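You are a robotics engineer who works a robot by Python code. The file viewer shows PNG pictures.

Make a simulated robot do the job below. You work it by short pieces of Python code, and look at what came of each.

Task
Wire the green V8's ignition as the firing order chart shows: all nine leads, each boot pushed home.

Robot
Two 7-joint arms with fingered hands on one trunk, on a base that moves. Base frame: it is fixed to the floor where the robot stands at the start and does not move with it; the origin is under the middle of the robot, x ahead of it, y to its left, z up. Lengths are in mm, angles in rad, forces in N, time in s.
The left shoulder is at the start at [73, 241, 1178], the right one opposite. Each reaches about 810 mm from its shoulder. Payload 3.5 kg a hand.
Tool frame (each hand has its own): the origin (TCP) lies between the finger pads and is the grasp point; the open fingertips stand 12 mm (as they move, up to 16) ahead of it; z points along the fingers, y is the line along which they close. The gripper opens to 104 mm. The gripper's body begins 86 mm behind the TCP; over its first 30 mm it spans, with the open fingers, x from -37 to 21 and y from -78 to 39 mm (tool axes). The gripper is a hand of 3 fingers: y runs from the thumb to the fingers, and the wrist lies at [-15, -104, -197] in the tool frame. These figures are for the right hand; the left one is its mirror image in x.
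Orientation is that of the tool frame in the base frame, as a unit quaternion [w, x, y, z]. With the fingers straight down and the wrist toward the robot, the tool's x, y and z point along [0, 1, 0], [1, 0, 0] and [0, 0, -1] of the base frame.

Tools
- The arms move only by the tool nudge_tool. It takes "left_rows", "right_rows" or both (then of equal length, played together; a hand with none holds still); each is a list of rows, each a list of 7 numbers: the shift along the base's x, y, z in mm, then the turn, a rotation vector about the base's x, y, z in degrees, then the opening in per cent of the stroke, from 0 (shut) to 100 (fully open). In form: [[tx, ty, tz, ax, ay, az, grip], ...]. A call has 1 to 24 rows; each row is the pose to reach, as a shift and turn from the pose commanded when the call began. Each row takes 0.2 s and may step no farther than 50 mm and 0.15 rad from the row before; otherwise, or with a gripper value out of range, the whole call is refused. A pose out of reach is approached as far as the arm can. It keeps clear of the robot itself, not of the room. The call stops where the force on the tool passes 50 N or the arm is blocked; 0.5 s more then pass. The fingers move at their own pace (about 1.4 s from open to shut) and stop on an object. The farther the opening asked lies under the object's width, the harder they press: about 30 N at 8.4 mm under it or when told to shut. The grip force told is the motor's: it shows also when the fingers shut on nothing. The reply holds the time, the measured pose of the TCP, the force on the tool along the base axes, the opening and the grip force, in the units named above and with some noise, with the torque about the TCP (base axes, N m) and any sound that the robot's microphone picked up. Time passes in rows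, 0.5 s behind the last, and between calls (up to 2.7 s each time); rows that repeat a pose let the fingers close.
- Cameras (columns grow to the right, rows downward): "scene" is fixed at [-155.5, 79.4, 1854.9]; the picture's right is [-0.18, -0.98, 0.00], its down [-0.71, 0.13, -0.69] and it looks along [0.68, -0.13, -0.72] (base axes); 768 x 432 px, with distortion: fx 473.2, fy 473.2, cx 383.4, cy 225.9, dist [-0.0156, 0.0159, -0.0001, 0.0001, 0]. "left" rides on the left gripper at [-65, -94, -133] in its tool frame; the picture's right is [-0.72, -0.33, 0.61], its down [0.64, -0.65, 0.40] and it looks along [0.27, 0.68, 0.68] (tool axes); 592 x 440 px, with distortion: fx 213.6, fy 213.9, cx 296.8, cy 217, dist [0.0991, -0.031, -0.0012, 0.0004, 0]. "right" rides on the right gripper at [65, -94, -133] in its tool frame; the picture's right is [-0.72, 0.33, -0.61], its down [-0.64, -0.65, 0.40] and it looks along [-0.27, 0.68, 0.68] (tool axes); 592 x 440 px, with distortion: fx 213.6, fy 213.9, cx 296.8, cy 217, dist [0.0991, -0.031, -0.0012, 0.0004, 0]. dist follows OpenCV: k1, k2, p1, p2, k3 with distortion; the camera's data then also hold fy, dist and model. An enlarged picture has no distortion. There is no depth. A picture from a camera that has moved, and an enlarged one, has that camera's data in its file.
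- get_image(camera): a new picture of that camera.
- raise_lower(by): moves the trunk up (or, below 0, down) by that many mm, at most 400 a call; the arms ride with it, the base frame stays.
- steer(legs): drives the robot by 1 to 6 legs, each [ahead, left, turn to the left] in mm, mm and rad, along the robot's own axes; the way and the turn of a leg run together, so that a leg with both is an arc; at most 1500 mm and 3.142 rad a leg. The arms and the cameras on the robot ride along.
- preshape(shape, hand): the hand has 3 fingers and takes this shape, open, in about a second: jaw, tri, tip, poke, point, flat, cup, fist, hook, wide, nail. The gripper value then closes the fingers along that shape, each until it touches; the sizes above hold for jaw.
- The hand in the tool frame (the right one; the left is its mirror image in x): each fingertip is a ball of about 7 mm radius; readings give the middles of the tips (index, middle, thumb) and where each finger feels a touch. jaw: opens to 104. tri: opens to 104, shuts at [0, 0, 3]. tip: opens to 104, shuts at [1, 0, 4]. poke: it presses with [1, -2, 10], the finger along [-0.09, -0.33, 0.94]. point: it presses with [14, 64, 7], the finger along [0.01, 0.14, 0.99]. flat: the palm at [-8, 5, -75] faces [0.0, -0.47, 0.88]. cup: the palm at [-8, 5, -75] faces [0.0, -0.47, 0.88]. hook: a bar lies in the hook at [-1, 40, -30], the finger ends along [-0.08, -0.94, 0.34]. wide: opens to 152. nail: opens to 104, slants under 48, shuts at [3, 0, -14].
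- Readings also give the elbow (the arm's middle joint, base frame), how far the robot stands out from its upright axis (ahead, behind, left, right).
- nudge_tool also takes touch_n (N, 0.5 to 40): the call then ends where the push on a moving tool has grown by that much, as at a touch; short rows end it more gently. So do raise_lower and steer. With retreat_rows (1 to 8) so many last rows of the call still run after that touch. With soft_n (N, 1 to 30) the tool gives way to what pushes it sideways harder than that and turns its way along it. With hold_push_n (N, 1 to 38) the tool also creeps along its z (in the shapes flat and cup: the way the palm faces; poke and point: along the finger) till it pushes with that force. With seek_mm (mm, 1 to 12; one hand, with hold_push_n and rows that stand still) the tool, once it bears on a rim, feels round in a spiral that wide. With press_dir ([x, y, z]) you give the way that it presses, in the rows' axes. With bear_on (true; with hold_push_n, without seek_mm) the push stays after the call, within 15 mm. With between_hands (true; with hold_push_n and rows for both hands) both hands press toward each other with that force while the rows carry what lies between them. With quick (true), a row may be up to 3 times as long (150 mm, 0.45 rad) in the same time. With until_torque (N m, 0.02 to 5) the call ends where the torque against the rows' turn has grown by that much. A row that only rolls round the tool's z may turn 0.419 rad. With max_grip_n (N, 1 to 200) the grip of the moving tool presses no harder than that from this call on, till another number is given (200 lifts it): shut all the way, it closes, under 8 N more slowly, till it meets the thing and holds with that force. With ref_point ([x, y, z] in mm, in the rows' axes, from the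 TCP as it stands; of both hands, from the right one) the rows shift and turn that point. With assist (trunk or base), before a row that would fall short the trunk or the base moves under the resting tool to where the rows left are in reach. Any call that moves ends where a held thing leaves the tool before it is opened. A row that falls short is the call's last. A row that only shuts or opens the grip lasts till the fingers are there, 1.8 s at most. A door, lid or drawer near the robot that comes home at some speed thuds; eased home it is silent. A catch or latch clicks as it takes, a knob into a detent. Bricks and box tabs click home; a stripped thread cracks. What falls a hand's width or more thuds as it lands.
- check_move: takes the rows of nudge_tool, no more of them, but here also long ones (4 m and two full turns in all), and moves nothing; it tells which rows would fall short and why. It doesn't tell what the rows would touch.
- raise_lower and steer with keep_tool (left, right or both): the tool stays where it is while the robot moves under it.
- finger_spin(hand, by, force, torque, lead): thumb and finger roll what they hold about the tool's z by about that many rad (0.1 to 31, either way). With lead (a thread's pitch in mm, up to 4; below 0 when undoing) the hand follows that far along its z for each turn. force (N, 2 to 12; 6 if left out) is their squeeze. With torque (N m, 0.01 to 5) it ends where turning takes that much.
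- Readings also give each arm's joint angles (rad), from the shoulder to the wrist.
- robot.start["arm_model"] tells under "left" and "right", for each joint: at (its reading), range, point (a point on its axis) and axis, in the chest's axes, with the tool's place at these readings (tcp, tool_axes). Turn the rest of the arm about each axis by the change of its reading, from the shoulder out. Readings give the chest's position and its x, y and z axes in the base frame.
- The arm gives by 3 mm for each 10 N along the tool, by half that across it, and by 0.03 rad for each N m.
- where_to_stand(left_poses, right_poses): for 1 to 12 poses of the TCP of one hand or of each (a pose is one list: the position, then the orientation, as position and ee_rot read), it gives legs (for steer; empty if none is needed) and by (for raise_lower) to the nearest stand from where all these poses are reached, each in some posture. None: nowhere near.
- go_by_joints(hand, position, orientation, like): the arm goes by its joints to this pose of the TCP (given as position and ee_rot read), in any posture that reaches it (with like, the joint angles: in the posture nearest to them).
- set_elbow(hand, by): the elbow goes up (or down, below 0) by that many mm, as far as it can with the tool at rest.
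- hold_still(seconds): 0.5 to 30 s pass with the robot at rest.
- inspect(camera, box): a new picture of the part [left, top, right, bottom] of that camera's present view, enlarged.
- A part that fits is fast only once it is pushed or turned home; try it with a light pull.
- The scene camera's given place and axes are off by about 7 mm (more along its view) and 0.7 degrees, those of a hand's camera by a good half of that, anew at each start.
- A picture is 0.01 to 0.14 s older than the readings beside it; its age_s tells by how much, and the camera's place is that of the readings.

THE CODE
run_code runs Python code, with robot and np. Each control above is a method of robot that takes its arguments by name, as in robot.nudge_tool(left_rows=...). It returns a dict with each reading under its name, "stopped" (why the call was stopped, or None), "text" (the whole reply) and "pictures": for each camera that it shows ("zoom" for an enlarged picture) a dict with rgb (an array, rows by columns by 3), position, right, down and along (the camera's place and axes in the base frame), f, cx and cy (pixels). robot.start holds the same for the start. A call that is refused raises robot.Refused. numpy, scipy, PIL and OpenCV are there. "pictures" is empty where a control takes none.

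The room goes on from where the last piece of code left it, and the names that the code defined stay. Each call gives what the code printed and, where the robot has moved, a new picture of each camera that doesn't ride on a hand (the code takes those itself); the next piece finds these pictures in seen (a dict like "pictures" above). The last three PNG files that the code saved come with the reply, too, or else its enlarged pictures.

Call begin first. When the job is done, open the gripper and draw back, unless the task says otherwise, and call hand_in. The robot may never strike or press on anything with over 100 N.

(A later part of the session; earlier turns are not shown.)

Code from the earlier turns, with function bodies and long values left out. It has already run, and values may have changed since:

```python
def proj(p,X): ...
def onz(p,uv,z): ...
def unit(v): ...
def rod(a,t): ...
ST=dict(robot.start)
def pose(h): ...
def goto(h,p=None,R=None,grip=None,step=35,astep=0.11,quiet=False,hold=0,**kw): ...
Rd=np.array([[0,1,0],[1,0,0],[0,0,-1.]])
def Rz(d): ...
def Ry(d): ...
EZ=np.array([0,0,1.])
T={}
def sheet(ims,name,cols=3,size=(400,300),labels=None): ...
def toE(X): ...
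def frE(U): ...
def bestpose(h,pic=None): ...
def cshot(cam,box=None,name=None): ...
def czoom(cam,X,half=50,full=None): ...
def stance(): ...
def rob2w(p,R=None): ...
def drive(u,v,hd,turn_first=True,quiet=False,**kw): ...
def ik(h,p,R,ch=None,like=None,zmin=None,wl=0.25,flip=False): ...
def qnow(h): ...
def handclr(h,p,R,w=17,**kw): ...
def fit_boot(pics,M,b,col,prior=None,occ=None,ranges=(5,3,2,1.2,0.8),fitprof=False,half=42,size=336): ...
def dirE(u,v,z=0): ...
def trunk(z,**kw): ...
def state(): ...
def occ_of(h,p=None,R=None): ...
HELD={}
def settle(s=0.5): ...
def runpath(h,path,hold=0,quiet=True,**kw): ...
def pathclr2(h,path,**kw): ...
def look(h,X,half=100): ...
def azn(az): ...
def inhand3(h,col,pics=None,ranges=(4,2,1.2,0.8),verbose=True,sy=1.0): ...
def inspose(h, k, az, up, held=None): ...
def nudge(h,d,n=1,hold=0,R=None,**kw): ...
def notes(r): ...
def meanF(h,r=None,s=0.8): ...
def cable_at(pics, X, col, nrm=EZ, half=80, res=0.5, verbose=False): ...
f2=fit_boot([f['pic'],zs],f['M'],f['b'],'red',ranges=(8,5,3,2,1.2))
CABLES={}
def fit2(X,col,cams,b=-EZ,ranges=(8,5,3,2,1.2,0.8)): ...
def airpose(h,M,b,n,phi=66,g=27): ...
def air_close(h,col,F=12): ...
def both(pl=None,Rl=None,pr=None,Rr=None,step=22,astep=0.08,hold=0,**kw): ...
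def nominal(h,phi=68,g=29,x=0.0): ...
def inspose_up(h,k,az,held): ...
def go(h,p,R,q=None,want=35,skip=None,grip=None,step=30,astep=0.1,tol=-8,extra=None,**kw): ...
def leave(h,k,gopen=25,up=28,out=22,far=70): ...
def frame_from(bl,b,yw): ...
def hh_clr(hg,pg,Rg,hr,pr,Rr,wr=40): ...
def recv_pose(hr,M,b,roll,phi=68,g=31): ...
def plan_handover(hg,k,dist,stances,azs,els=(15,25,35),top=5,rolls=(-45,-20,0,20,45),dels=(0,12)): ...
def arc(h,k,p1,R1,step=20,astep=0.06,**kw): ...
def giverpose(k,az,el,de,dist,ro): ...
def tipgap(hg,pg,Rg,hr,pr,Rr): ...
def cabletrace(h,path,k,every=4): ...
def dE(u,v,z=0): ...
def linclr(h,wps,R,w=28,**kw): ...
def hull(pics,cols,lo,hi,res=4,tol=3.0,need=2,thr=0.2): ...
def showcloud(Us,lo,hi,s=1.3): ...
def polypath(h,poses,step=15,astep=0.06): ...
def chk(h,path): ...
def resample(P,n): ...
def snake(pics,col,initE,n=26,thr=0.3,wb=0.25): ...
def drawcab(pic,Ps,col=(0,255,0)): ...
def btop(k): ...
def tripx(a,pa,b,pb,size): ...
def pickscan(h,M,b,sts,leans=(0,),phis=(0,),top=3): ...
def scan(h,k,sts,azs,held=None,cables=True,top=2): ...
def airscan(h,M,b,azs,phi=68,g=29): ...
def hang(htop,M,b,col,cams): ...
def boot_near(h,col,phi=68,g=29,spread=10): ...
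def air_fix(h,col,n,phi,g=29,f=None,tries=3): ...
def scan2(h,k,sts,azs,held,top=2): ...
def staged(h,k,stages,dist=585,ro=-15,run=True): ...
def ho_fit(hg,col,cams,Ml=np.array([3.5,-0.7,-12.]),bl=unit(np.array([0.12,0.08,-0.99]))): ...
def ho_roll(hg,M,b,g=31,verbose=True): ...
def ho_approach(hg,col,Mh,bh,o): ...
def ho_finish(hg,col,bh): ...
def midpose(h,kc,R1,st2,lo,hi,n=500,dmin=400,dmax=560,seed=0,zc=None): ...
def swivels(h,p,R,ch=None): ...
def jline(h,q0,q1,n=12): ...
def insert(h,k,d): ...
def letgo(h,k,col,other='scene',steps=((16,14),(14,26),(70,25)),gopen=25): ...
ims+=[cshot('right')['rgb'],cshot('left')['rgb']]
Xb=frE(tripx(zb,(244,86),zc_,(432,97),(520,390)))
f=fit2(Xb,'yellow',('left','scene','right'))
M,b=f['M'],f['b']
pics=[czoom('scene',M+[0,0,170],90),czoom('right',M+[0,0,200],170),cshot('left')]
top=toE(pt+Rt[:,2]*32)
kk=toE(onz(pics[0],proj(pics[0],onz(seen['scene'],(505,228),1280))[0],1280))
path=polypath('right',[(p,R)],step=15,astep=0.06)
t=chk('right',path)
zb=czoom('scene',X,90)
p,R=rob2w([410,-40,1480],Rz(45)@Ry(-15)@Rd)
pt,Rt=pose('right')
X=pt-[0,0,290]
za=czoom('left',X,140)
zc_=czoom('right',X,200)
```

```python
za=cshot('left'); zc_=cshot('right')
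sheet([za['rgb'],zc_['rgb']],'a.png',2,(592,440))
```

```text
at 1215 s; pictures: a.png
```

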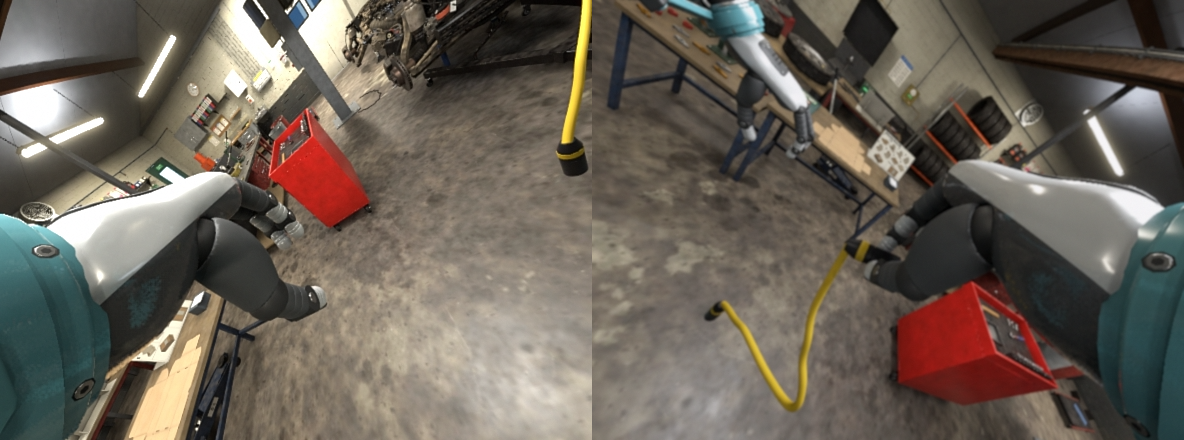

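```python
Xb=frE(tripx(za,(571,153),zc_,(714+0-592,311),(592,440))); print(toE(Xb))
f=fit2(Xb,'yellow',('left','right')); M,b=f['M'],f['b']
pics=[cshot('left'),cshot('right')]
for dz in (60,80,100,130):
    P_=cable_at(pics,M+[0,0,dz],'yellow',half=170,res=1.0)
    if P_ is not None: d_=toE(P_)-toE(M); print(dz,d_.round(),np.degrees(np.arctan2(d_[1],d_[0])).round())
sheet(f['ims'],'a.png',2,(400,400))
```

```text
[-876.633   -6.71  1204.544]
boot at E [-881.4    2.7 1166.9] axis E [ 0.006  0.007 -1.   ] edges 105 110
60 [16. 14. 60.] 41.0
80 [43. 40. 80.] 43.0
100 [ 61.  53. 100.] 41.0
130 [ 61.  37. 130.] 31.0
at 1217 s; pictures: a.png
```

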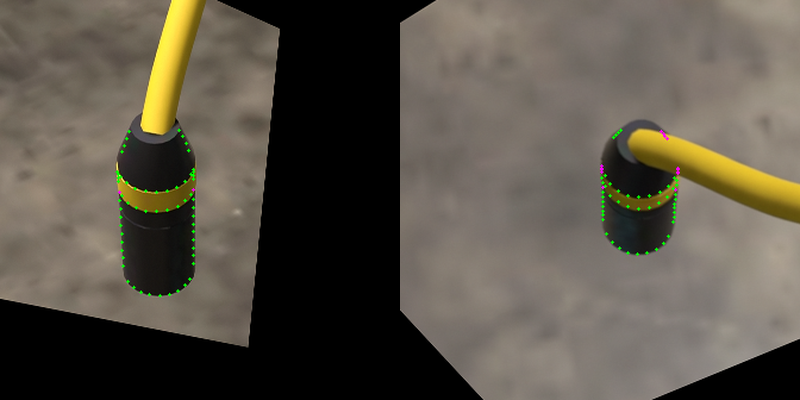

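```python
def hookdir(col,M,cams=('left','right'),verbose=True):
    f=fit2(M+[0,0,31],col,cams,ranges=(12,8,5,3,2,1.2,0.8)); pics=[cshot(c) for c in cams]; o=[]
    for dz in (70,100):
        P_=cable_at(pics,f['M']+[0,0,dz],col,half=150,res=1.0)
        if P_ is not None: d_=toE(P_)-toE(f['M']); o.append((dz,round(float(np.hypot(*d_[:2]))),round(float(np.degrees(np.arctan2(d_[1],d_[0]))))))
    print('  hook',o,'t',ST['time'] if 'time' in ST else ''); return f
for i in range(3):
    settle(2); f=hookdir('yellow',M); M=f['M']
sheet([cshot('left')['rgb'],cshot('right')['rgb']],'a.png',2,(592,440))
```

```text
boot at E [-880.8    1.8 1167.3] axis E [ 0.006  0.005 -1.   ] edges 104 109
  hook [(70, 45, 44), (100, 67, 38)] t 
boot at E [-880.7    1.8 1167.3] axis E [ 0.006  0.005 -1.   ] edges 102 109
  hook [(70, 46, 44), (100, 82, 41)] t 
boot at E [-880.8    1.8 1167.3] axis E [ 0.006  0.003 -1.   ] edges 105 110
  hook [(70, 46, 44), (100, 78, 41)] t
at 1223 s; pictures: scene, a.png
```

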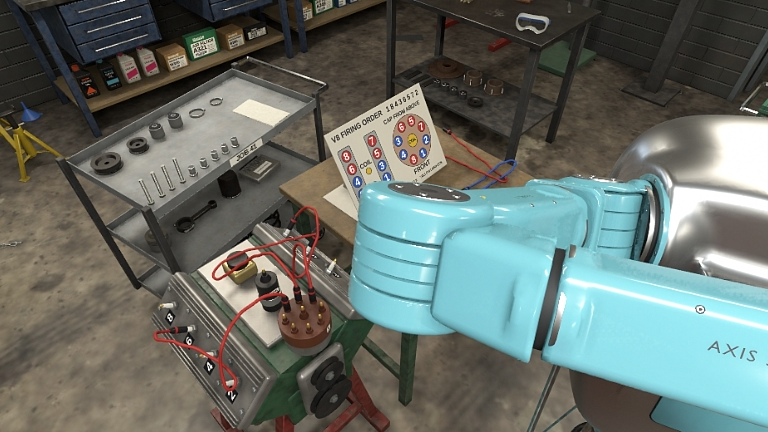

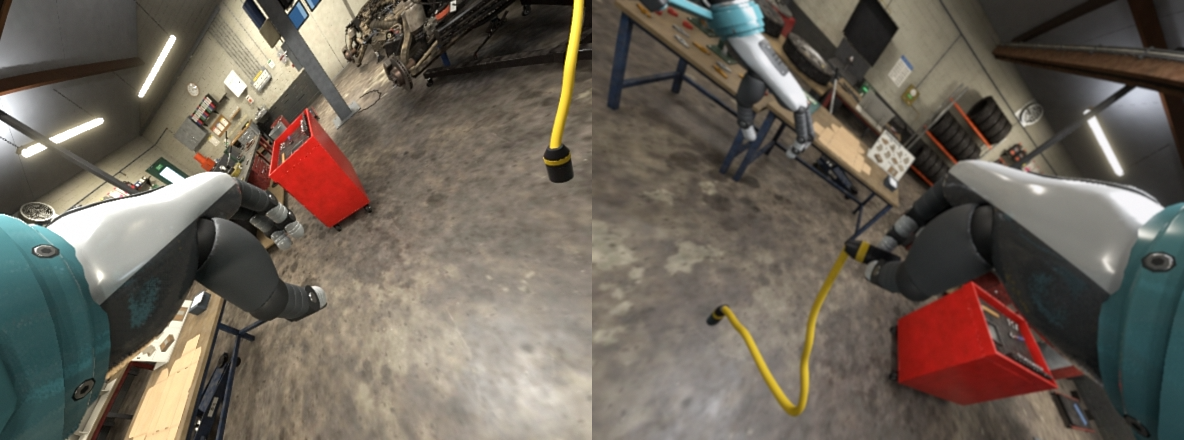

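```python
p,R=rob2w([430,-20,1480],Rz(105)@Ry(-15)@Rd); path=polypath('right',[(p,R)],step=15,astep=0.07); t=chk('right',path); print(t[:60])
r=runpath('right',path,hold=1); settle(8); state()
za=cshot('left'); zc_=cshot('right'); sheet([za['rgb'],zc_['rgb']],'a.png',2,(592,440))
```

```text
every row is in reach
right fingertips at the last pose, as 
t 1234 stance [-635. -299.  125.] chest z 1468.9
  L E [-1098.    -88.   1336.5] F [0.3, 0.2, 0.0] w 46.9 gf 0.1 q [ 0.58  0.97 -0.2   2.25  1.08 -1.37  0.35]
  R E [-867.    63.  1480.4] F [-0.4, -0.5, -0.3] w 12.1 gf 12.4 q [ 1.78  0.43 -1.28  1.28  2.35 -1.39 -0.87]
at 1234 s; pictures: scene, a.png
```

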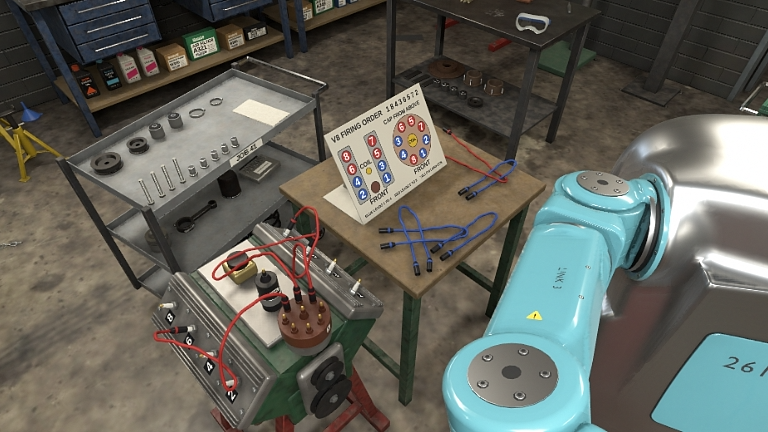

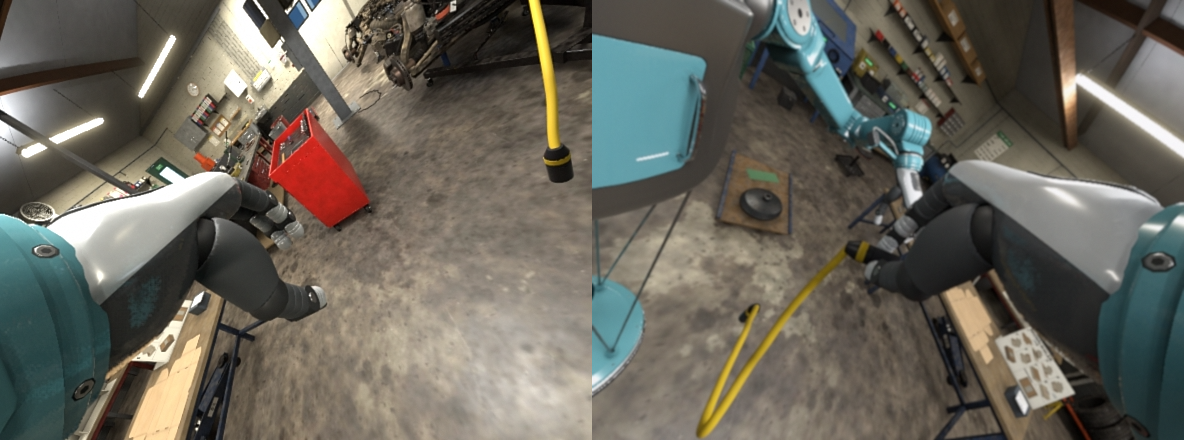

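```python
Xb=frE(tripx(za,(557,161),zc_,(750-592,314),(592,440))); f=hookdir('yellow',Xb-[0,0,31]); M,b=f['M'],f['b']
airscan('left',M,b,(95,110,125,140))
sheet(f['ims'],'a.png',2,(400,400))
```

```text
boot at E [-881.4    1.2 1168.6] axis E [ 0.005  0.004 -1.   ] edges 94 102
  hook [(70, 46, 56), (100, 84, 56)] t 
95 [1.  0.1 0. ] (0.45, array([ 1.1,  0.6, -1.2,  1.9,  1.5, -1.1, -1.1])) 0.43 [813. 845.]
110 [0.9 0.3 0. ] (0.45, array([ 1. ,  0.6, -1.2,  2. ,  1.3, -1. , -0.7])) 0.3 [815. 837.]
125 [0.8 0.6 0. ] (0.45, array([ 0.9,  0.6, -1.1,  2.1,  1. , -1.1, -0.4])) 0.23 [815. 832.]
140 [0.6 0.8 0. ] (0.41, array([ 0.9,  0.6, -1.2,  2.2,  0.7, -1.3,  0. ])) 0.21 [818. 828.]
at 1234 s; pictures: a.png
```

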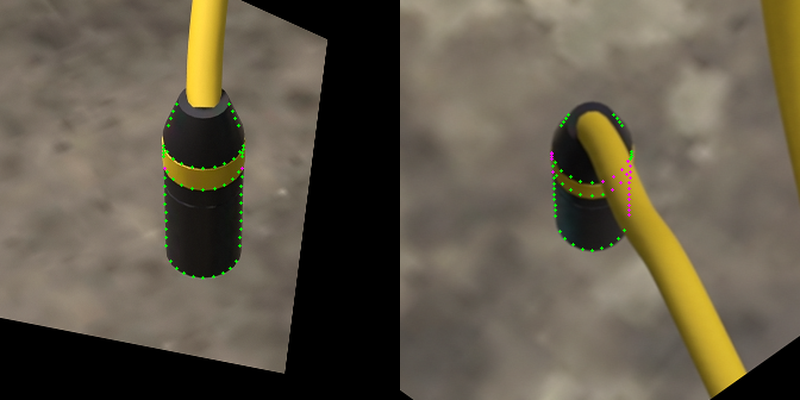

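```python
airscan('left',M,b,(70,80)); n=azn(80); pt,Rt=pose('right'); top=pt+Rt[:,0]*32
CABLES['hang']=np.array([M,M+[0,0,45],M+azn(56)*130+[0,0,130],top-[0,0,30],top])
p,R=airpose('left',M,b,n,66,29); print(hh_clr('right',pt,Rt,'left',p,R,46))
r=go('left',p-n*70,R,grip=46); CABLES.pop('hang')
r=goto('left',p,R,step=13,quiet=True,hold=2); f=boot_near('left','yellow',66)
f,ok=air_fix('left','yellow',n,66,f=f); print(ok); state()
sheet(f['ims']+[cshot('right')['rgb']],'a.png',2,(500,420))
```

```text
70 [ 0.9 -0.3  0. ] (0.44, array([ 1.1,  0.5, -1.2,  1.7,  1.8, -1.3, -1.7])) 0.45 [814. 857.]
80 [ 1.  -0.2  0. ] (0.44, array([ 1.1,  0.6, -1.2,  1.8,  1.7, -1.2, -1.5])) 0.45 [813. 854.]
112.57630107862624
  err [-0.6 -2.  -2.6] axis [-0.38  0.03  0.92] edges 56 59 E [-883.2   -0.4 1172.1]
  err [-1.4 -0.1  0.4] axis [-0.38  0.03  0.93] edges 56 58 E [-882.8   -0.9 1171.7]
True
t 1242 stance [-635. -299.  125.] chest z 1468.9
  L E [-883.8   -2.1 1204.3] F [0.5, 0.7, 0.2] w 46.9 gf 0.2 q [ 0.83  0.44 -0.82  1.79  1.52 -1.5  -1.45]
  R E [-867.6   62.5 1479.8] F [-0.4, -0.5, -0.7] w 12.1 gf 11.8 q [ 1.78  0.43 -1.28  1.28  2.35 -1.39 -0.87]
at 1242 s; pictures: scene, a.png
```

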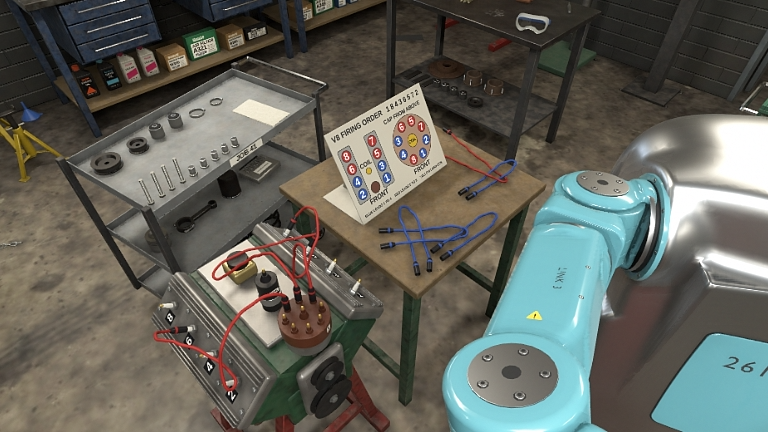

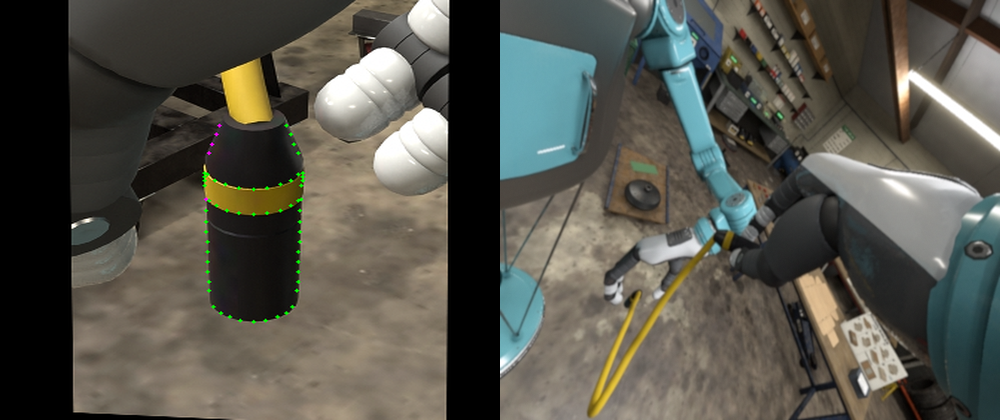

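```python
f=air_close('left','yellow'); ims=list(f['ims'])
f2=ho_fit('right','yellow',('right',),Ml=np.array([-14.,0,0]),bl=unit(np.array([-0.95,0,-0.25]))); state()
sheet(ims+f2['ims'],'a.png',2,(450,450))
```

```text
5N 0.0 None []
  MISSED
Traceback (most recent call last):
  File "code231", line 1, in <module>
    f=air_close('left','yellow'); ims=list(f['ims'])
                                           ~^^^^^^^
TypeError: 'NoneType' object is not subscriptable
at 1246 s; pictures: scene
```

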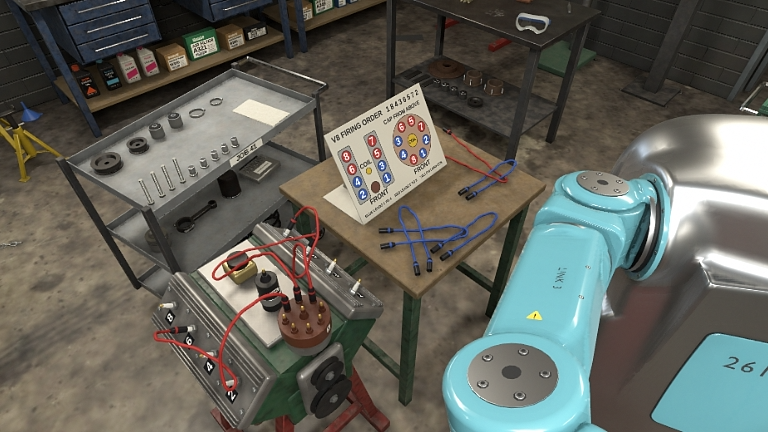

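```python
state(); sheet([look('left',pose('left')[0],70),look('right',pose('left')[0],60),cshot('right')['rgb']],'a.png',3,(520,400))
```

```text
t 1246 stance [-635. -299.  125.] chest z 1468.9
  L E [-883.8   -2.  1204.3] F [0.8, 0.1, -0.2] w 0.0 gf 4.8 q [ 0.83  0.44 -0.82  1.79  1.52 -1.5  -1.45]
  R E [-867.6   62.5 1479.8] F [0.6, -0.3, -1.0] w 11.6 gf 11.9 q [ 1.78  0.43 -1.28  1.28  2.35 -1.39 -0.87]
at 1247 s; pictures: a.png
```

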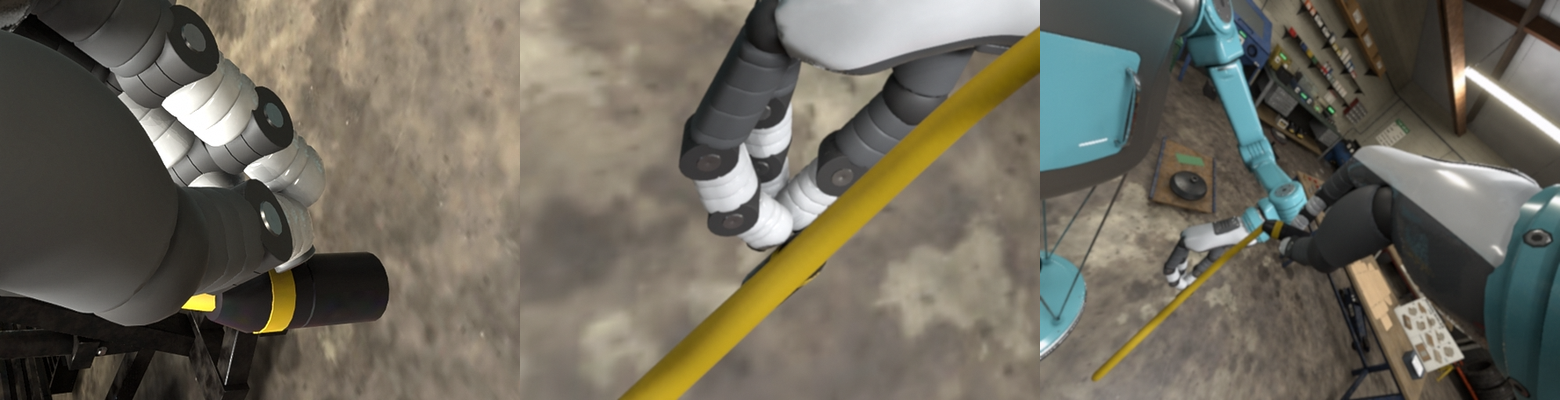

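```python
r=goto('left',grip=46,quiet=True); settle(4)
def boot_near(h,col,phi=68,g=29,spread=10,other=None):
    pt,Rt=bestpose(h); M0=pt+Rt@nominal(h,phi,g)[0]; z=czoom(h,M0+[0,0,22],50); best=None; occ=np.r_[occ_of('left'),occ_of('right')]
    vd=unit(M0-z['position']); e1=unit(np.cross(vd,EZ)); e2=np.cross(vd,e1)
    for a in (-spread,0,spread):
        for c in (-spread*0.7,0,spread*0.7):
            f=fit_boot([z],M0+e1*a+e2*c,-EZ,col,occ=occ,ranges=(6,3,1.5,0.8),prior=lambda MM,bb:np.r_[(bb+EZ)/0.12,(MM-M0)@vd/8])
            if best is None or f['n']>best['n']: best=f
    f=best; nm=nominal(h,phi,g)
    def rep(f,s):
        Ml,bl=Rt.T@(f['M']-pt),Rt.T@f['b']; f['err']=(Ml-bl*g)-(nm[0]-nm[1]*g); print('  err'+s,f['err'].round(1),'axis',bl.round(2),'edges',f['n'],f['N'],'E',toE(f['M']).round(1))
    rep(f,'')
    if other:
        f=fit_boot([z,czoom(other,f['M']+[0,0,22],50 if other!='scene' else 64)],f['M'],f['b'],col,occ=occ,ranges=(5,3,1.5,0.8)); rep(f,'2')
    return f
f=boot_near('left','yellow',66,other='right'); ims=list(f['ims']); settle(1); f=boot_near('left','yellow',66,other='right')
sheet(ims+f['ims'],'a.png',4,(400,400))
```

```text
err [ 11.3 -11.    8. ] axis [-0.39 -0.    0.92] edges 25 35 E [-892.    15.3 1169.9]
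  err2 [ 12.6 -10.   10.9] axis [-0.39  0.    0.92] edges 56 60 E [-890.4   17.1 1167.8]
  err [ 11.3 -11.    8. ] axis [-0.38  0.    0.92] edges 25 36 E [-891.9   15.3 1169.9]
  err2 [ 12.6 -10.   10.8] axis [-0.39  0.01  0.92] edges 57 60 E [-890.4   17.1 1167.9]
at 1253 s; pictures: scene, a.png
```

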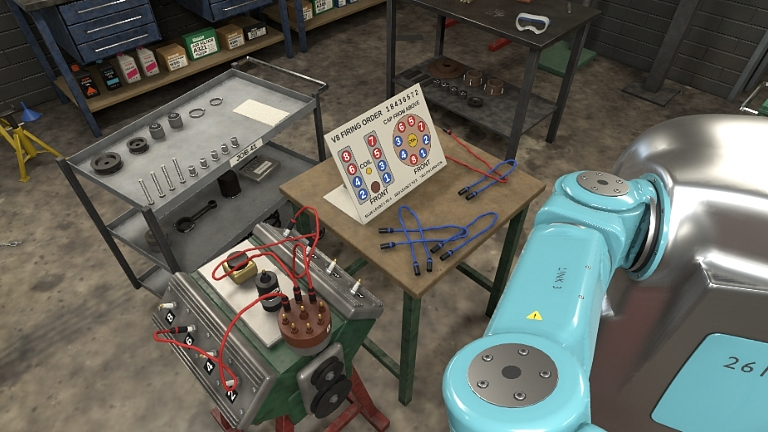

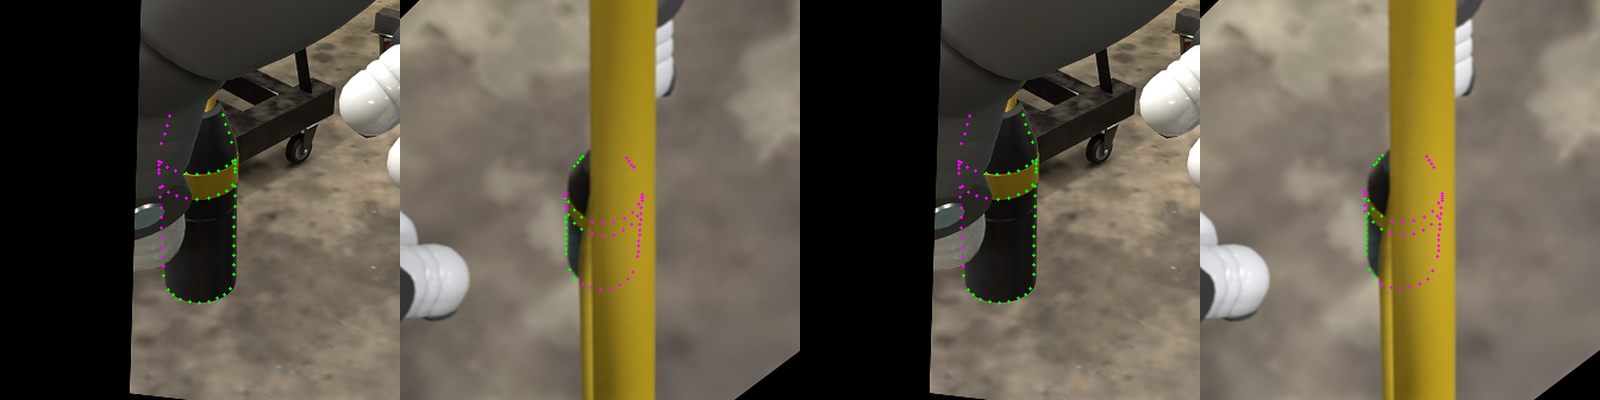

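```python
M=f['M']; pt,Rt=pose('left'); r=goto('left',pt-n*60,Rt,step=12,quiet=True); settle(2)
f=hookdir('yellow',M); M=f['M']
airscan('left',M,-EZ,(20,35,50),66)
sheet([cshot('left')['rgb'],cshot('right')['rgb']],'a.png',2,(592,440))
```

```text
boot at E [-889.7   18.  1167.2] axis E [ 0.023  0.014 -1.   ] edges 42 46
  hook [(70, 31, 32), (100, 47, 33)] t 
20 [ 0.3 -0.9 -0. ] (0.19, array([ 1.5,  0.1, -1.8,  1. ,  2.3, -1.7, -2.7])) 0.12 [840. 888.]
35 [ 0.6 -0.8 -0. ] (0.38, array([ 1.5,  0.3, -1.7,  1.2,  2.3, -1.6, -2.4])) 0.37 [833. 881.]
50 [ 0.8 -0.6  0. ] (0.42, array([ 1.2,  0.4, -1.3,  1.3,  2. , -1.5, -2.1])) 0.43 [826. 874.]
at 1257 s; pictures: scene, a.png
```

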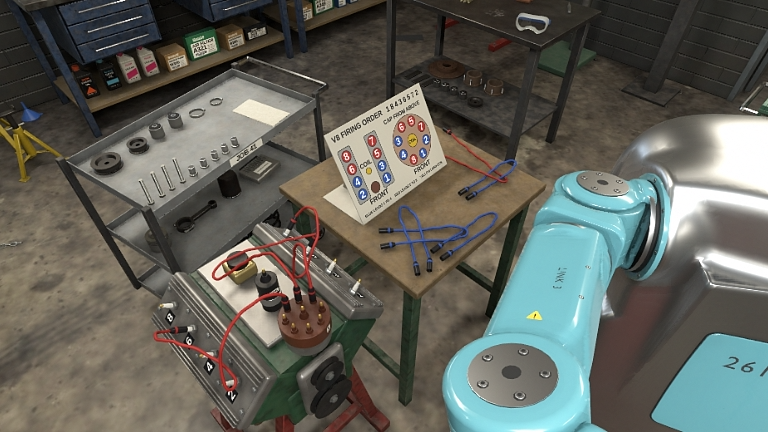

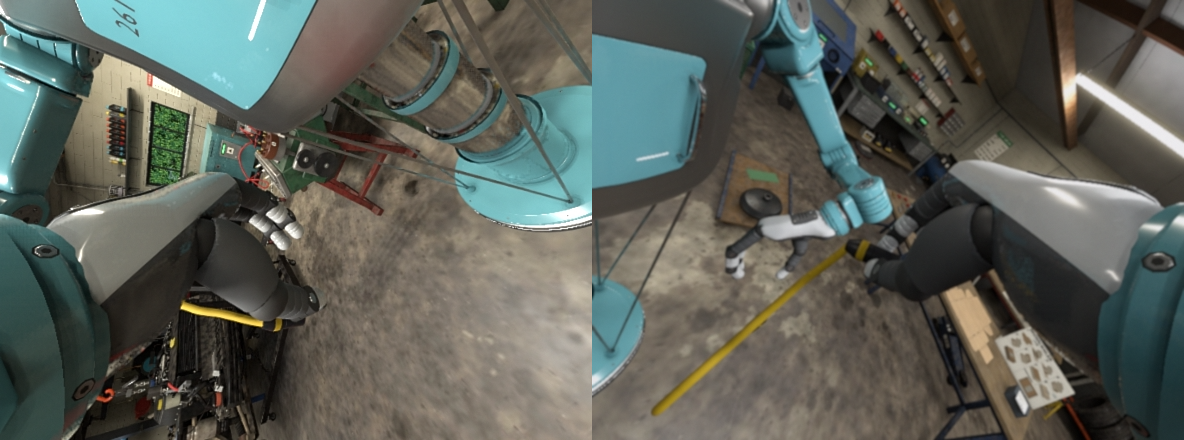

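```python
n=azn(38); p,R=airpose('left',M,-EZ,n,66,29); path=polypath('left',[(p-n*60,R)],step=12,astep=0.07); t=chk('left',path); print(t[:80],pathclr2('left',path))
r=runpath('left',path); r=goto('left',p,R,step=12,quiet=True,hold=2); ims=[]
for i in range(3):
    f=boot_near('left','yellow',66,other='right'); e=f['err']
    if abs(e[0]+1)<1.2 and abs(e[1])<1.5 and abs(e[2]+0.5)<2: break
    pt,Rt=bestpose('left'); nudge('left',Rt@(e-[-1,0,-0.5]),n=2,hold=3)
ims+=f['ims']
r=goto('left',grip=24,quiet=True); settle(0.6); f=boot_near('left','yellow',66,spread=4,other='right'); ims+=f['ims']; print(ST['left_fingertips'])
sheet(ims,'a.png',4,(400,400))
```

```text
every row is in reach
left fingertips at the last pose, as now bent (base frame) (np.float64(830.0954383223232), np.float64(129.7403884280094))
  err [-2.  -2.4 -0.5] axis [-0.39  0.02  0.92] edges 56 61 E [-892.6   16.7 1168.9]
  err2 [-1.  -1.   1.9] axis [-0.4   0.01  0.92] edges 81 88 E [-890.7   16.7 1167.1]
  err [-1.2 -2.1 -3.3] axis [-0.39  0.02  0.92] edges 55 59 E [-891.5   16.8 1167.9]
  err2 [-0.6 -1.1 -1.9] axis [-0.4   0.    0.92] edges 74 80 E [-890.5   16.9 1166.8]
  err [-2.2 -3.3 -5.5] axis [-0.38  0.02  0.93] edges 54 59 E [-893.4   17.1 1169.8]
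  err2 [-0.8 -1.  -2. ] axis [-0.39  0.01  0.92] edges 76 82 E [-890.6   17.  1167.1]
[[-9.0, 18.6, 4.8], [8.8, 20.2, 4.9], [0.0, -20.8, 2.9]]
at 1265 s; pictures: scene, a.png
```

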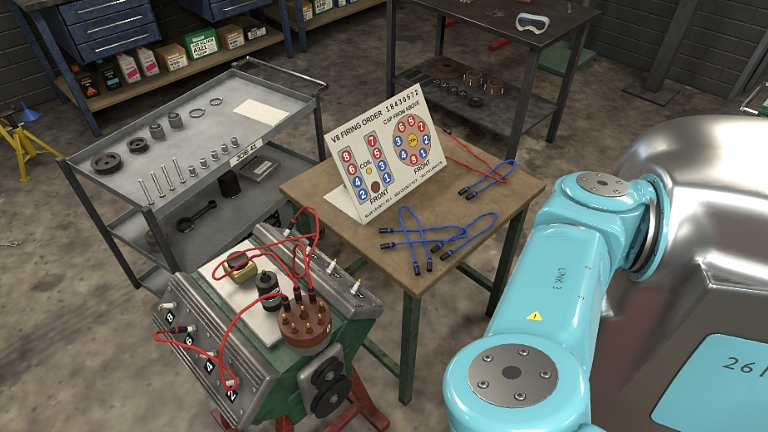

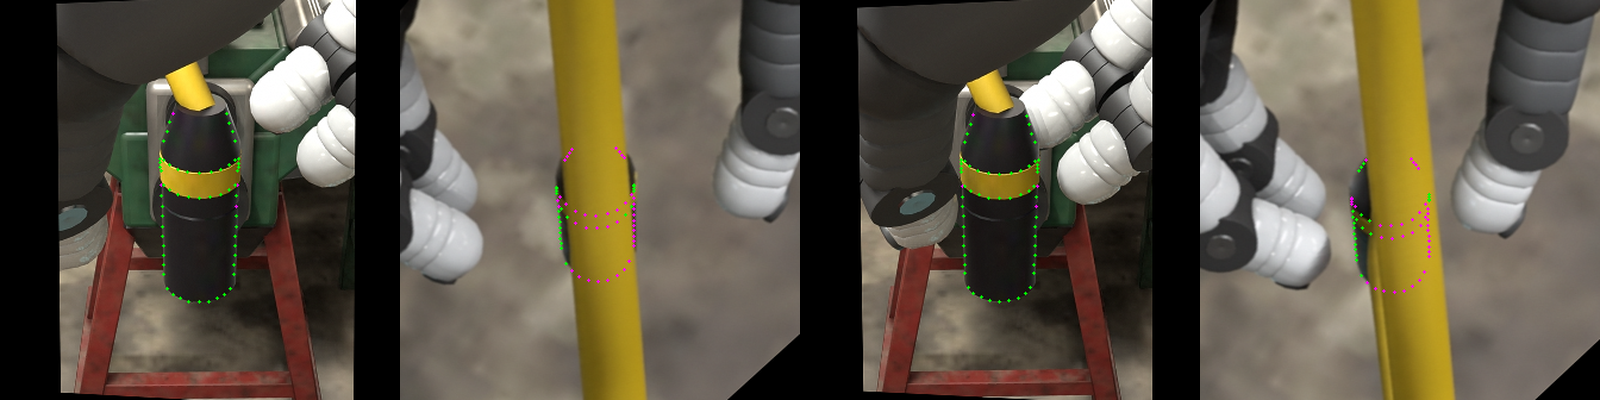

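```python
nudge('left',[0,0,-1.2],hold=1); pt,Rt=bestpose('left'); HELD['left']=(Rt.T@(f['M']-pt),Rt.T@f['b'])
r=goto('left',grip=0,max_grip_n=5,quiet=True,hold=3); print('  5N',r['left_grip_width'],ST['left_touch'],notes(r))
if r['left_grip_width']>3:
    r=nudge('left',[0,0,0],hold=4,max_grip_n=12); print(r['left_grip_width'],r['left_grip_force'],ST['left_touch'])
    f=inhand3('left','yellow',ranges=(6,3,2,1.2,0.8)); ims=list(f['ims'])
    f2=ho_fit('right','yellow',('right',),Ml=np.array([-14.,0,0]),bl=unit(np.array([-0.95,0,-0.25]))); state()
    sheet(ims+f2['ims'],'a.png',2,(450,450))
```

```text
5N 10.4 [[-5.5, 7.1, 4.3], [4.8, 7.6, 1.7], [0.4, -6.8, 3.1]] []
9.4 11.4 [[-7.5, 6.8, 3.7], [4.9, 7.2, 1.8], [-0.9, -6.6, 3.2]]
  left mouth [-8.2 -1.5 27.2] axis [-0.216 -0.068  0.974] held at s=25.3 c [-2.7  0.2  2.6] edges 39 41 moved 3.8 mm 11.5 deg
  held [-14.3   2.6  -2.4] [-0.89  0.12 -0.43] E [-879.8   70.1 1482.9] [-0.69  0.56  0.45] edges 48 48
t 1268 stance [-635. -299.  125.] chest z 1466.6
  L E [-890.    17.6 1196.1] F [-0.1, 0.0, -0.2] w 9.4 gf 11.4 q [ 1.17  0.24 -1.13  1.2   1.84 -1.81 -2.25]
  R E [-867.6   62.5 1479.8] F [0.2, 0.1, -0.3] w 10.6 gf 12.0 q [ 1.78  0.43 -1.28  1.28  2.35 -1.39 -0.87]
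at 1269 s; pictures: scene, a.png
```

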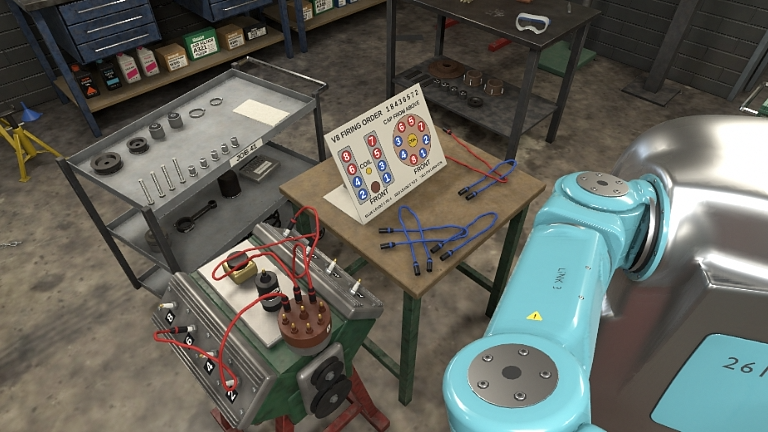

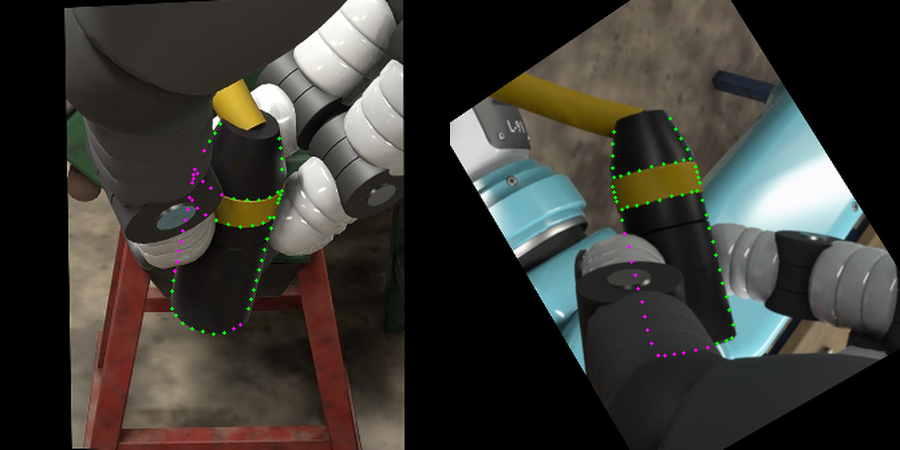

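```python
u0,v0,hd0=stance(); stY=(-30,520,-100); k='coil'; az=180
pl0,Rl0=inspose('left',k,az,0); print((Rz(-stY[2])@(toE(T[k])-[stY[0],stY[1],0])).round())
Q_=rod(EZ,np.radians(hd0-stY[2])); pl,_=rob2w([450,80,1200],Rd); Rl=Q_@Rl0
pr,Rr=rob2w([530,10,1490],Rz(60)@Ry(-15)@Rd); print(ik('left',pl,Rl)['score'],ik('right',pr,Rr)['score'],hh_clr('right',pr,Rr,'left',pl,Rl,17),np.linalg.norm(pl-pr))
r=both(pl,Rl,pr,Rr,step=10,astep=0.06,hold=1); print(notes(r)); state()
sheet([cshot('left')['rgb'],cshot('right')['rgb']],'a.png',2,(592,440))
```

```text
[481. 267. 977.]
0.44997769961079426 0.4338837454144079 166.84400627788034 308.86890422961
[]
t 1274 stance [-635. -299.  125.] chest z 1465.7
  L E [-960.9   22.8 1200.1] F [-0.2, -0.4, 0.5] w 9.4 gf 11.6 q [ 0.99  0.68 -1.06  1.87  1.26 -1.06 -0.46]
  R E [-949.   131.2 1490.8] F [-0.1, 0.1, -0.8] w 11.0 gf 12.3 q [ 1.96  0.39 -1.54  1.29  1.98 -0.93 -0.13]
at 1275 s; pictures: scene, a.png
```

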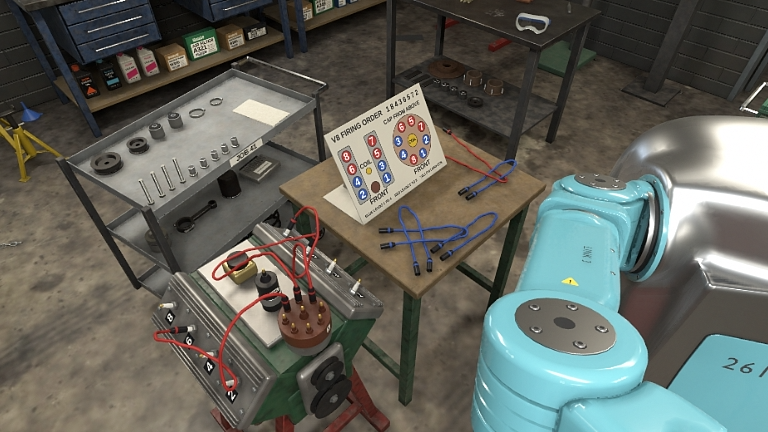

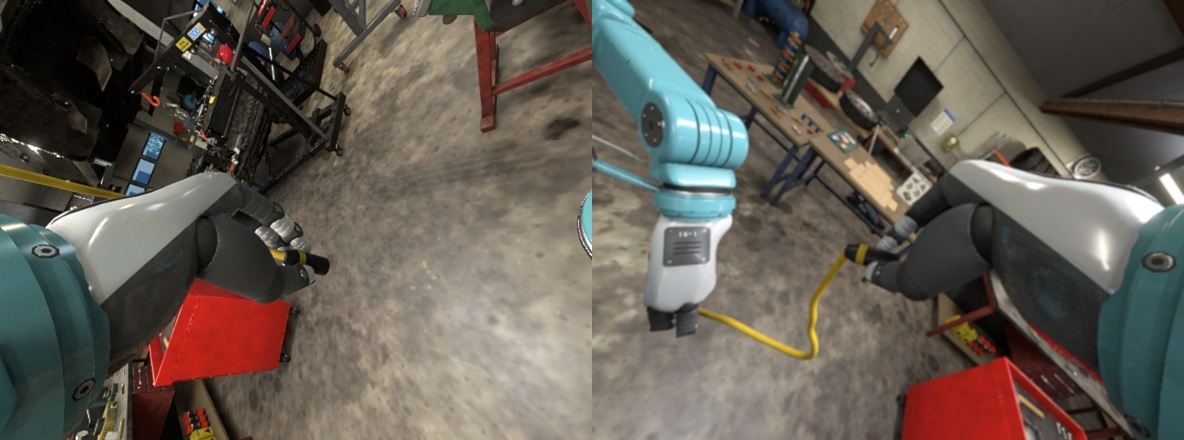

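```python
r=drive(-600,540,20,turn_first=False); r=drive(100,525,-100,turn_first=False)
f=inhand3('left','yellow',ranges=(5,3,2,1.2,0.8))
pl,Rl=inspose('left',k,az,75); zl=pose('left')[0][2]; dz=zl-pl[2]; pr,Rr=pose('right'); pr=pr+(pl+[0,0,dz]-pose('left')[0])
print(dz,toE(pr),ik('left',pl+[0,0,dz],Rl)['score'],ik('right',pr,Rr)['score'])
r=both(pl+[0,0,dz],Rl,pr,Rr,step=12,astep=0.05); r=trunk(1400); 
pl_,_=pose('left'); print(toE(pl_),toE(pl)); state()
sheet([cshot('left')['rgb'],look('scene',T[k]+[0,0,60],90),look('right',T[k],110)],'a.png',3,(520,400))
```

```text
stance [-600.256  531.824   19.656] stop None t 1284.9 [('left_touch', [[-7.3, 6.8, 3.7], [5.1, 6.5, 1.5], [-0.7, -7.0, 2.6]]), ('right_touch', [[1.0, 8.1, 2.7], None, [0.3, -7.7, 2.8]])]
stance [106.98  528.415 -99.806] stop None t 1293.9 [('left_touch', [[-6.4, 6.8, 3.6], [6.0, 6.4, 2.5], [-0.8, -7.0, 3.2]]), ('right_touch', [[-0.7, 7.9, 3.4], None, [0.2, -7.5, 2.9]])]
  left mouth [-7.4 -1.2 27.8] axis [-0.221 -0.041  0.974] held at s=25.6 c [-1.7 -0.2  2.9] edges 38 38 moved 1.0 mm 1.6 deg
137.72944996998922 [  65.593  -69.798 1490.1  ] 0.44968491711284286 0.27316741228234787
  * left_touch [[-6.0, 7.5, 4.5], [5.3, 6.5, 2.5], [-0.3, -7.0, 2.1]]
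  * right_touch [[0.9, 7.7, 2.9], None, [0.8, -6.6, 3.2]]
[ 150.516   -2.951 1137.3  ] [ 149.777   -1.04  1064.071]
t 1298 stance [ 107.  528. -100.] chest z 1400.6
  L E [ 150.5   -3.  1137.3] F [0.5, 0.3, -0.4] w 6.9 gf 12.4 q [ 0.92  0.6  -0.79  1.61  1.3  -1.23 -0.78]
  R E [  64.6  -68.9 1427.1] F [-0.2, 0.0, -1.5] w 11.7 gf 11.6 q [ 1.68 -0.08 -0.7   0.71  1.24 -1.33 -0.36]
at 1299 s; pictures: scene, a.png
```

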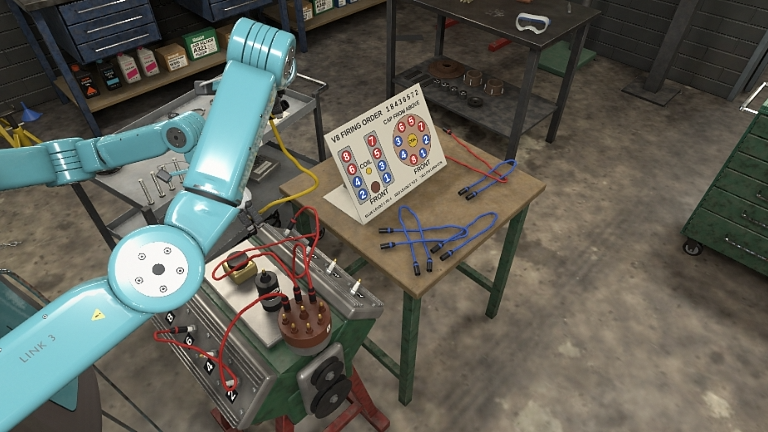

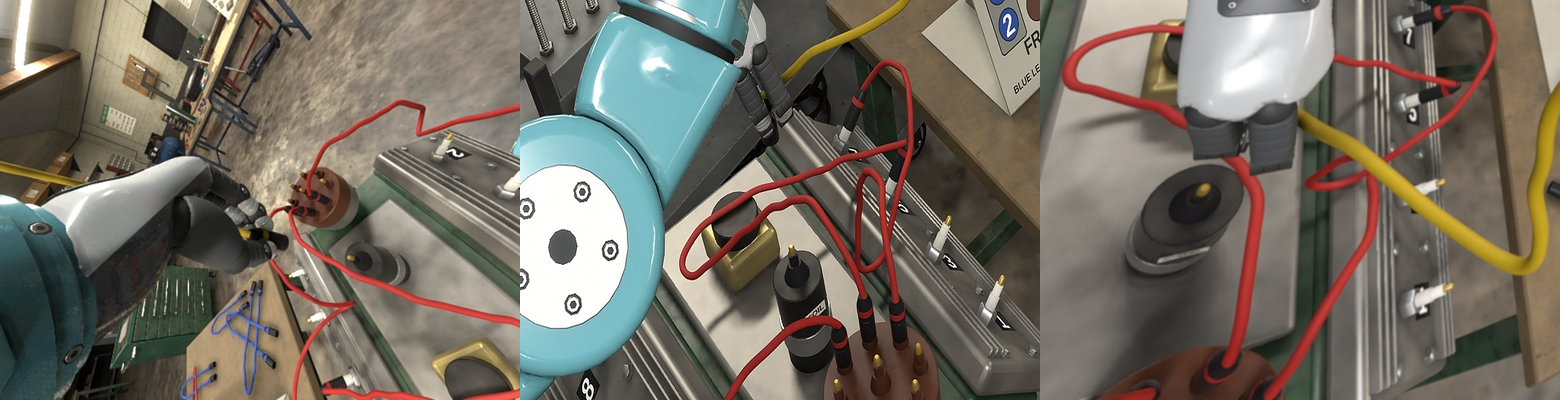

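```python
Xc=T[k]+[0,0,40]; pics=[czoom('left',Xc,130),czoom('scene',Xc,80),czoom('right',Xc,90)]; pts=[]
for u_ in (70,100,125,150,175,200,220):
    P0=CABLES['5'][np.argmin(np.abs(toE(CABLES['5'][:12])[:,0]-u_))]; P0=frE([u_,toE(P0)[1],toE(P0)[2]])
    P_=cable_at(pics[:2],P0,'red',nrm=dirE(1,0,0),half=40)
    if P_ is not None: pts.append(P_); print(toE(P_).round(),end=' ')
old=CABLES['5']; CABLES['5']=np.r_[[frE(btop('c5'))],pts,old[toE(old)[:,0]>240]]
print()
for a in (150,165,180,195,210): print(a,[np.round(handclr('left',*inspose('left',k,a,up),17,skip=k)).tolist() for up in (0,25,50,75)])
sheet([drawcab(p_,[np.array(pts)]) for p_ in pics],'a.png',3,(520,400))
```

```text
[  70.  -18. 1036.] [ 100.  -18. 1048.] [ 125.  -25. 1028.] [ 150.  -11. 1028.] [ 175.    6. 1037.] [200.  17. 980.] [220.  29. 958.] 
150 [[4.0, 26.0], [4.0, 49.0], [-4.0, 71.0], [17.0, 93.0]]
165 [[-2.0, 28.0], [-1.0, 47.0], [-6.0, 69.0], [16.0, 92.0]]
180 [[-11.0, 26.0], [-8.0, 45.0], [-9.0, 67.0], [14.0, 91.0]]
195 [[-8.0, 25.0], [-10.0, 44.0], [-9.0, 66.0], [14.0, 89.0]]
210 [[-10.0, 22.0], [-10.0, 41.0], [-5.0, 63.0], [14.0, 86.0]]
at 1300 s; pictures: a.png
```

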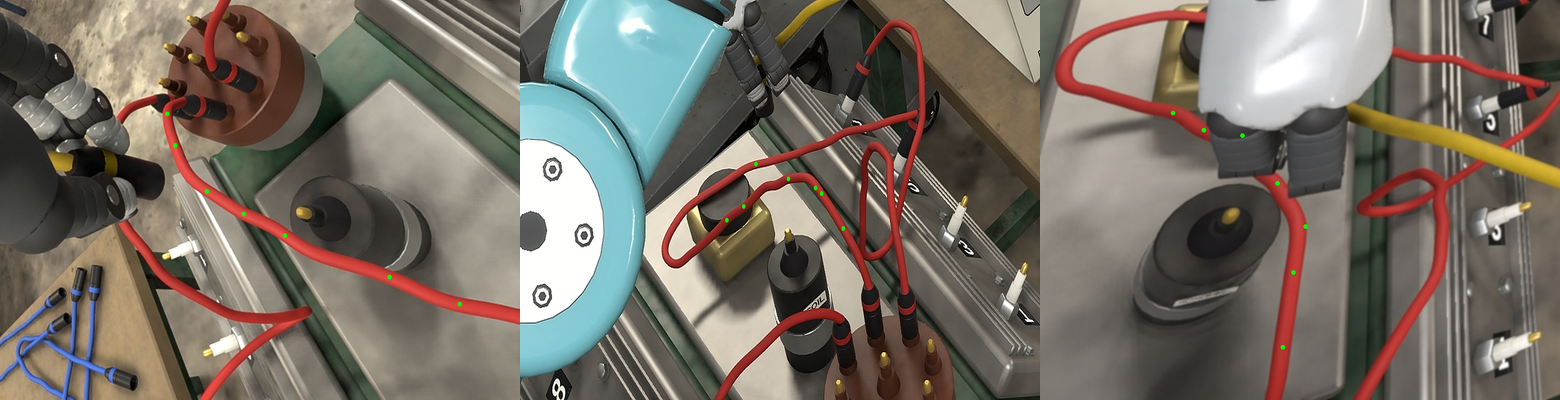

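```python
az=175; pl,Rl=inspose('left',k,az,32); pl0,_=pose('left'); pr,Rr=pose('right')
p1=pl+dE(0,42,0); r=both(np.r_[p1[:2],pl0[2]],Rl,pr+dE(0,35,0),Rr,step=12,astep=0.05)
r=both(p1,Rl,pr+dE(0,35,p1[2]-pl0[2]+15),Rr,step=12,astep=0.05,hold=1); ims=[look('left',T[k],90)]; print(ST['left_contact_force'])
r=goto('left',pl,Rl,step=6,quiet=True,hold=2); print(meanF('left',r)); ims+=[look('left',T[k],70),look('scene',T[k]+[0,0,20],50),look('right',T[k],50)]
state(); sheet(ims,'a.png',4,(400,330))
```

```text
[-0.1, 0.3, 0.3]
[0.03 0.02 0.09]
t 1307 stance [ 107.  528. -100.] chest z 1402.9
  L E [ 147.2   -1.4 1022.6] F [0.2, 0.2, 0.4] w 6.5 gf 12.1 q [ 0.78  0.52 -0.84  1.37  1.33 -1.07 -1.11]
  R E [  64.6  -36.3 1327.4] F [-0.2, -0.3, -0.4] w 10.6 gf 12.1 q [ 1.38  0.12 -0.84  1.24  1.2  -1.24 -0.14]
at 1307 s; pictures: scene, a.png
```

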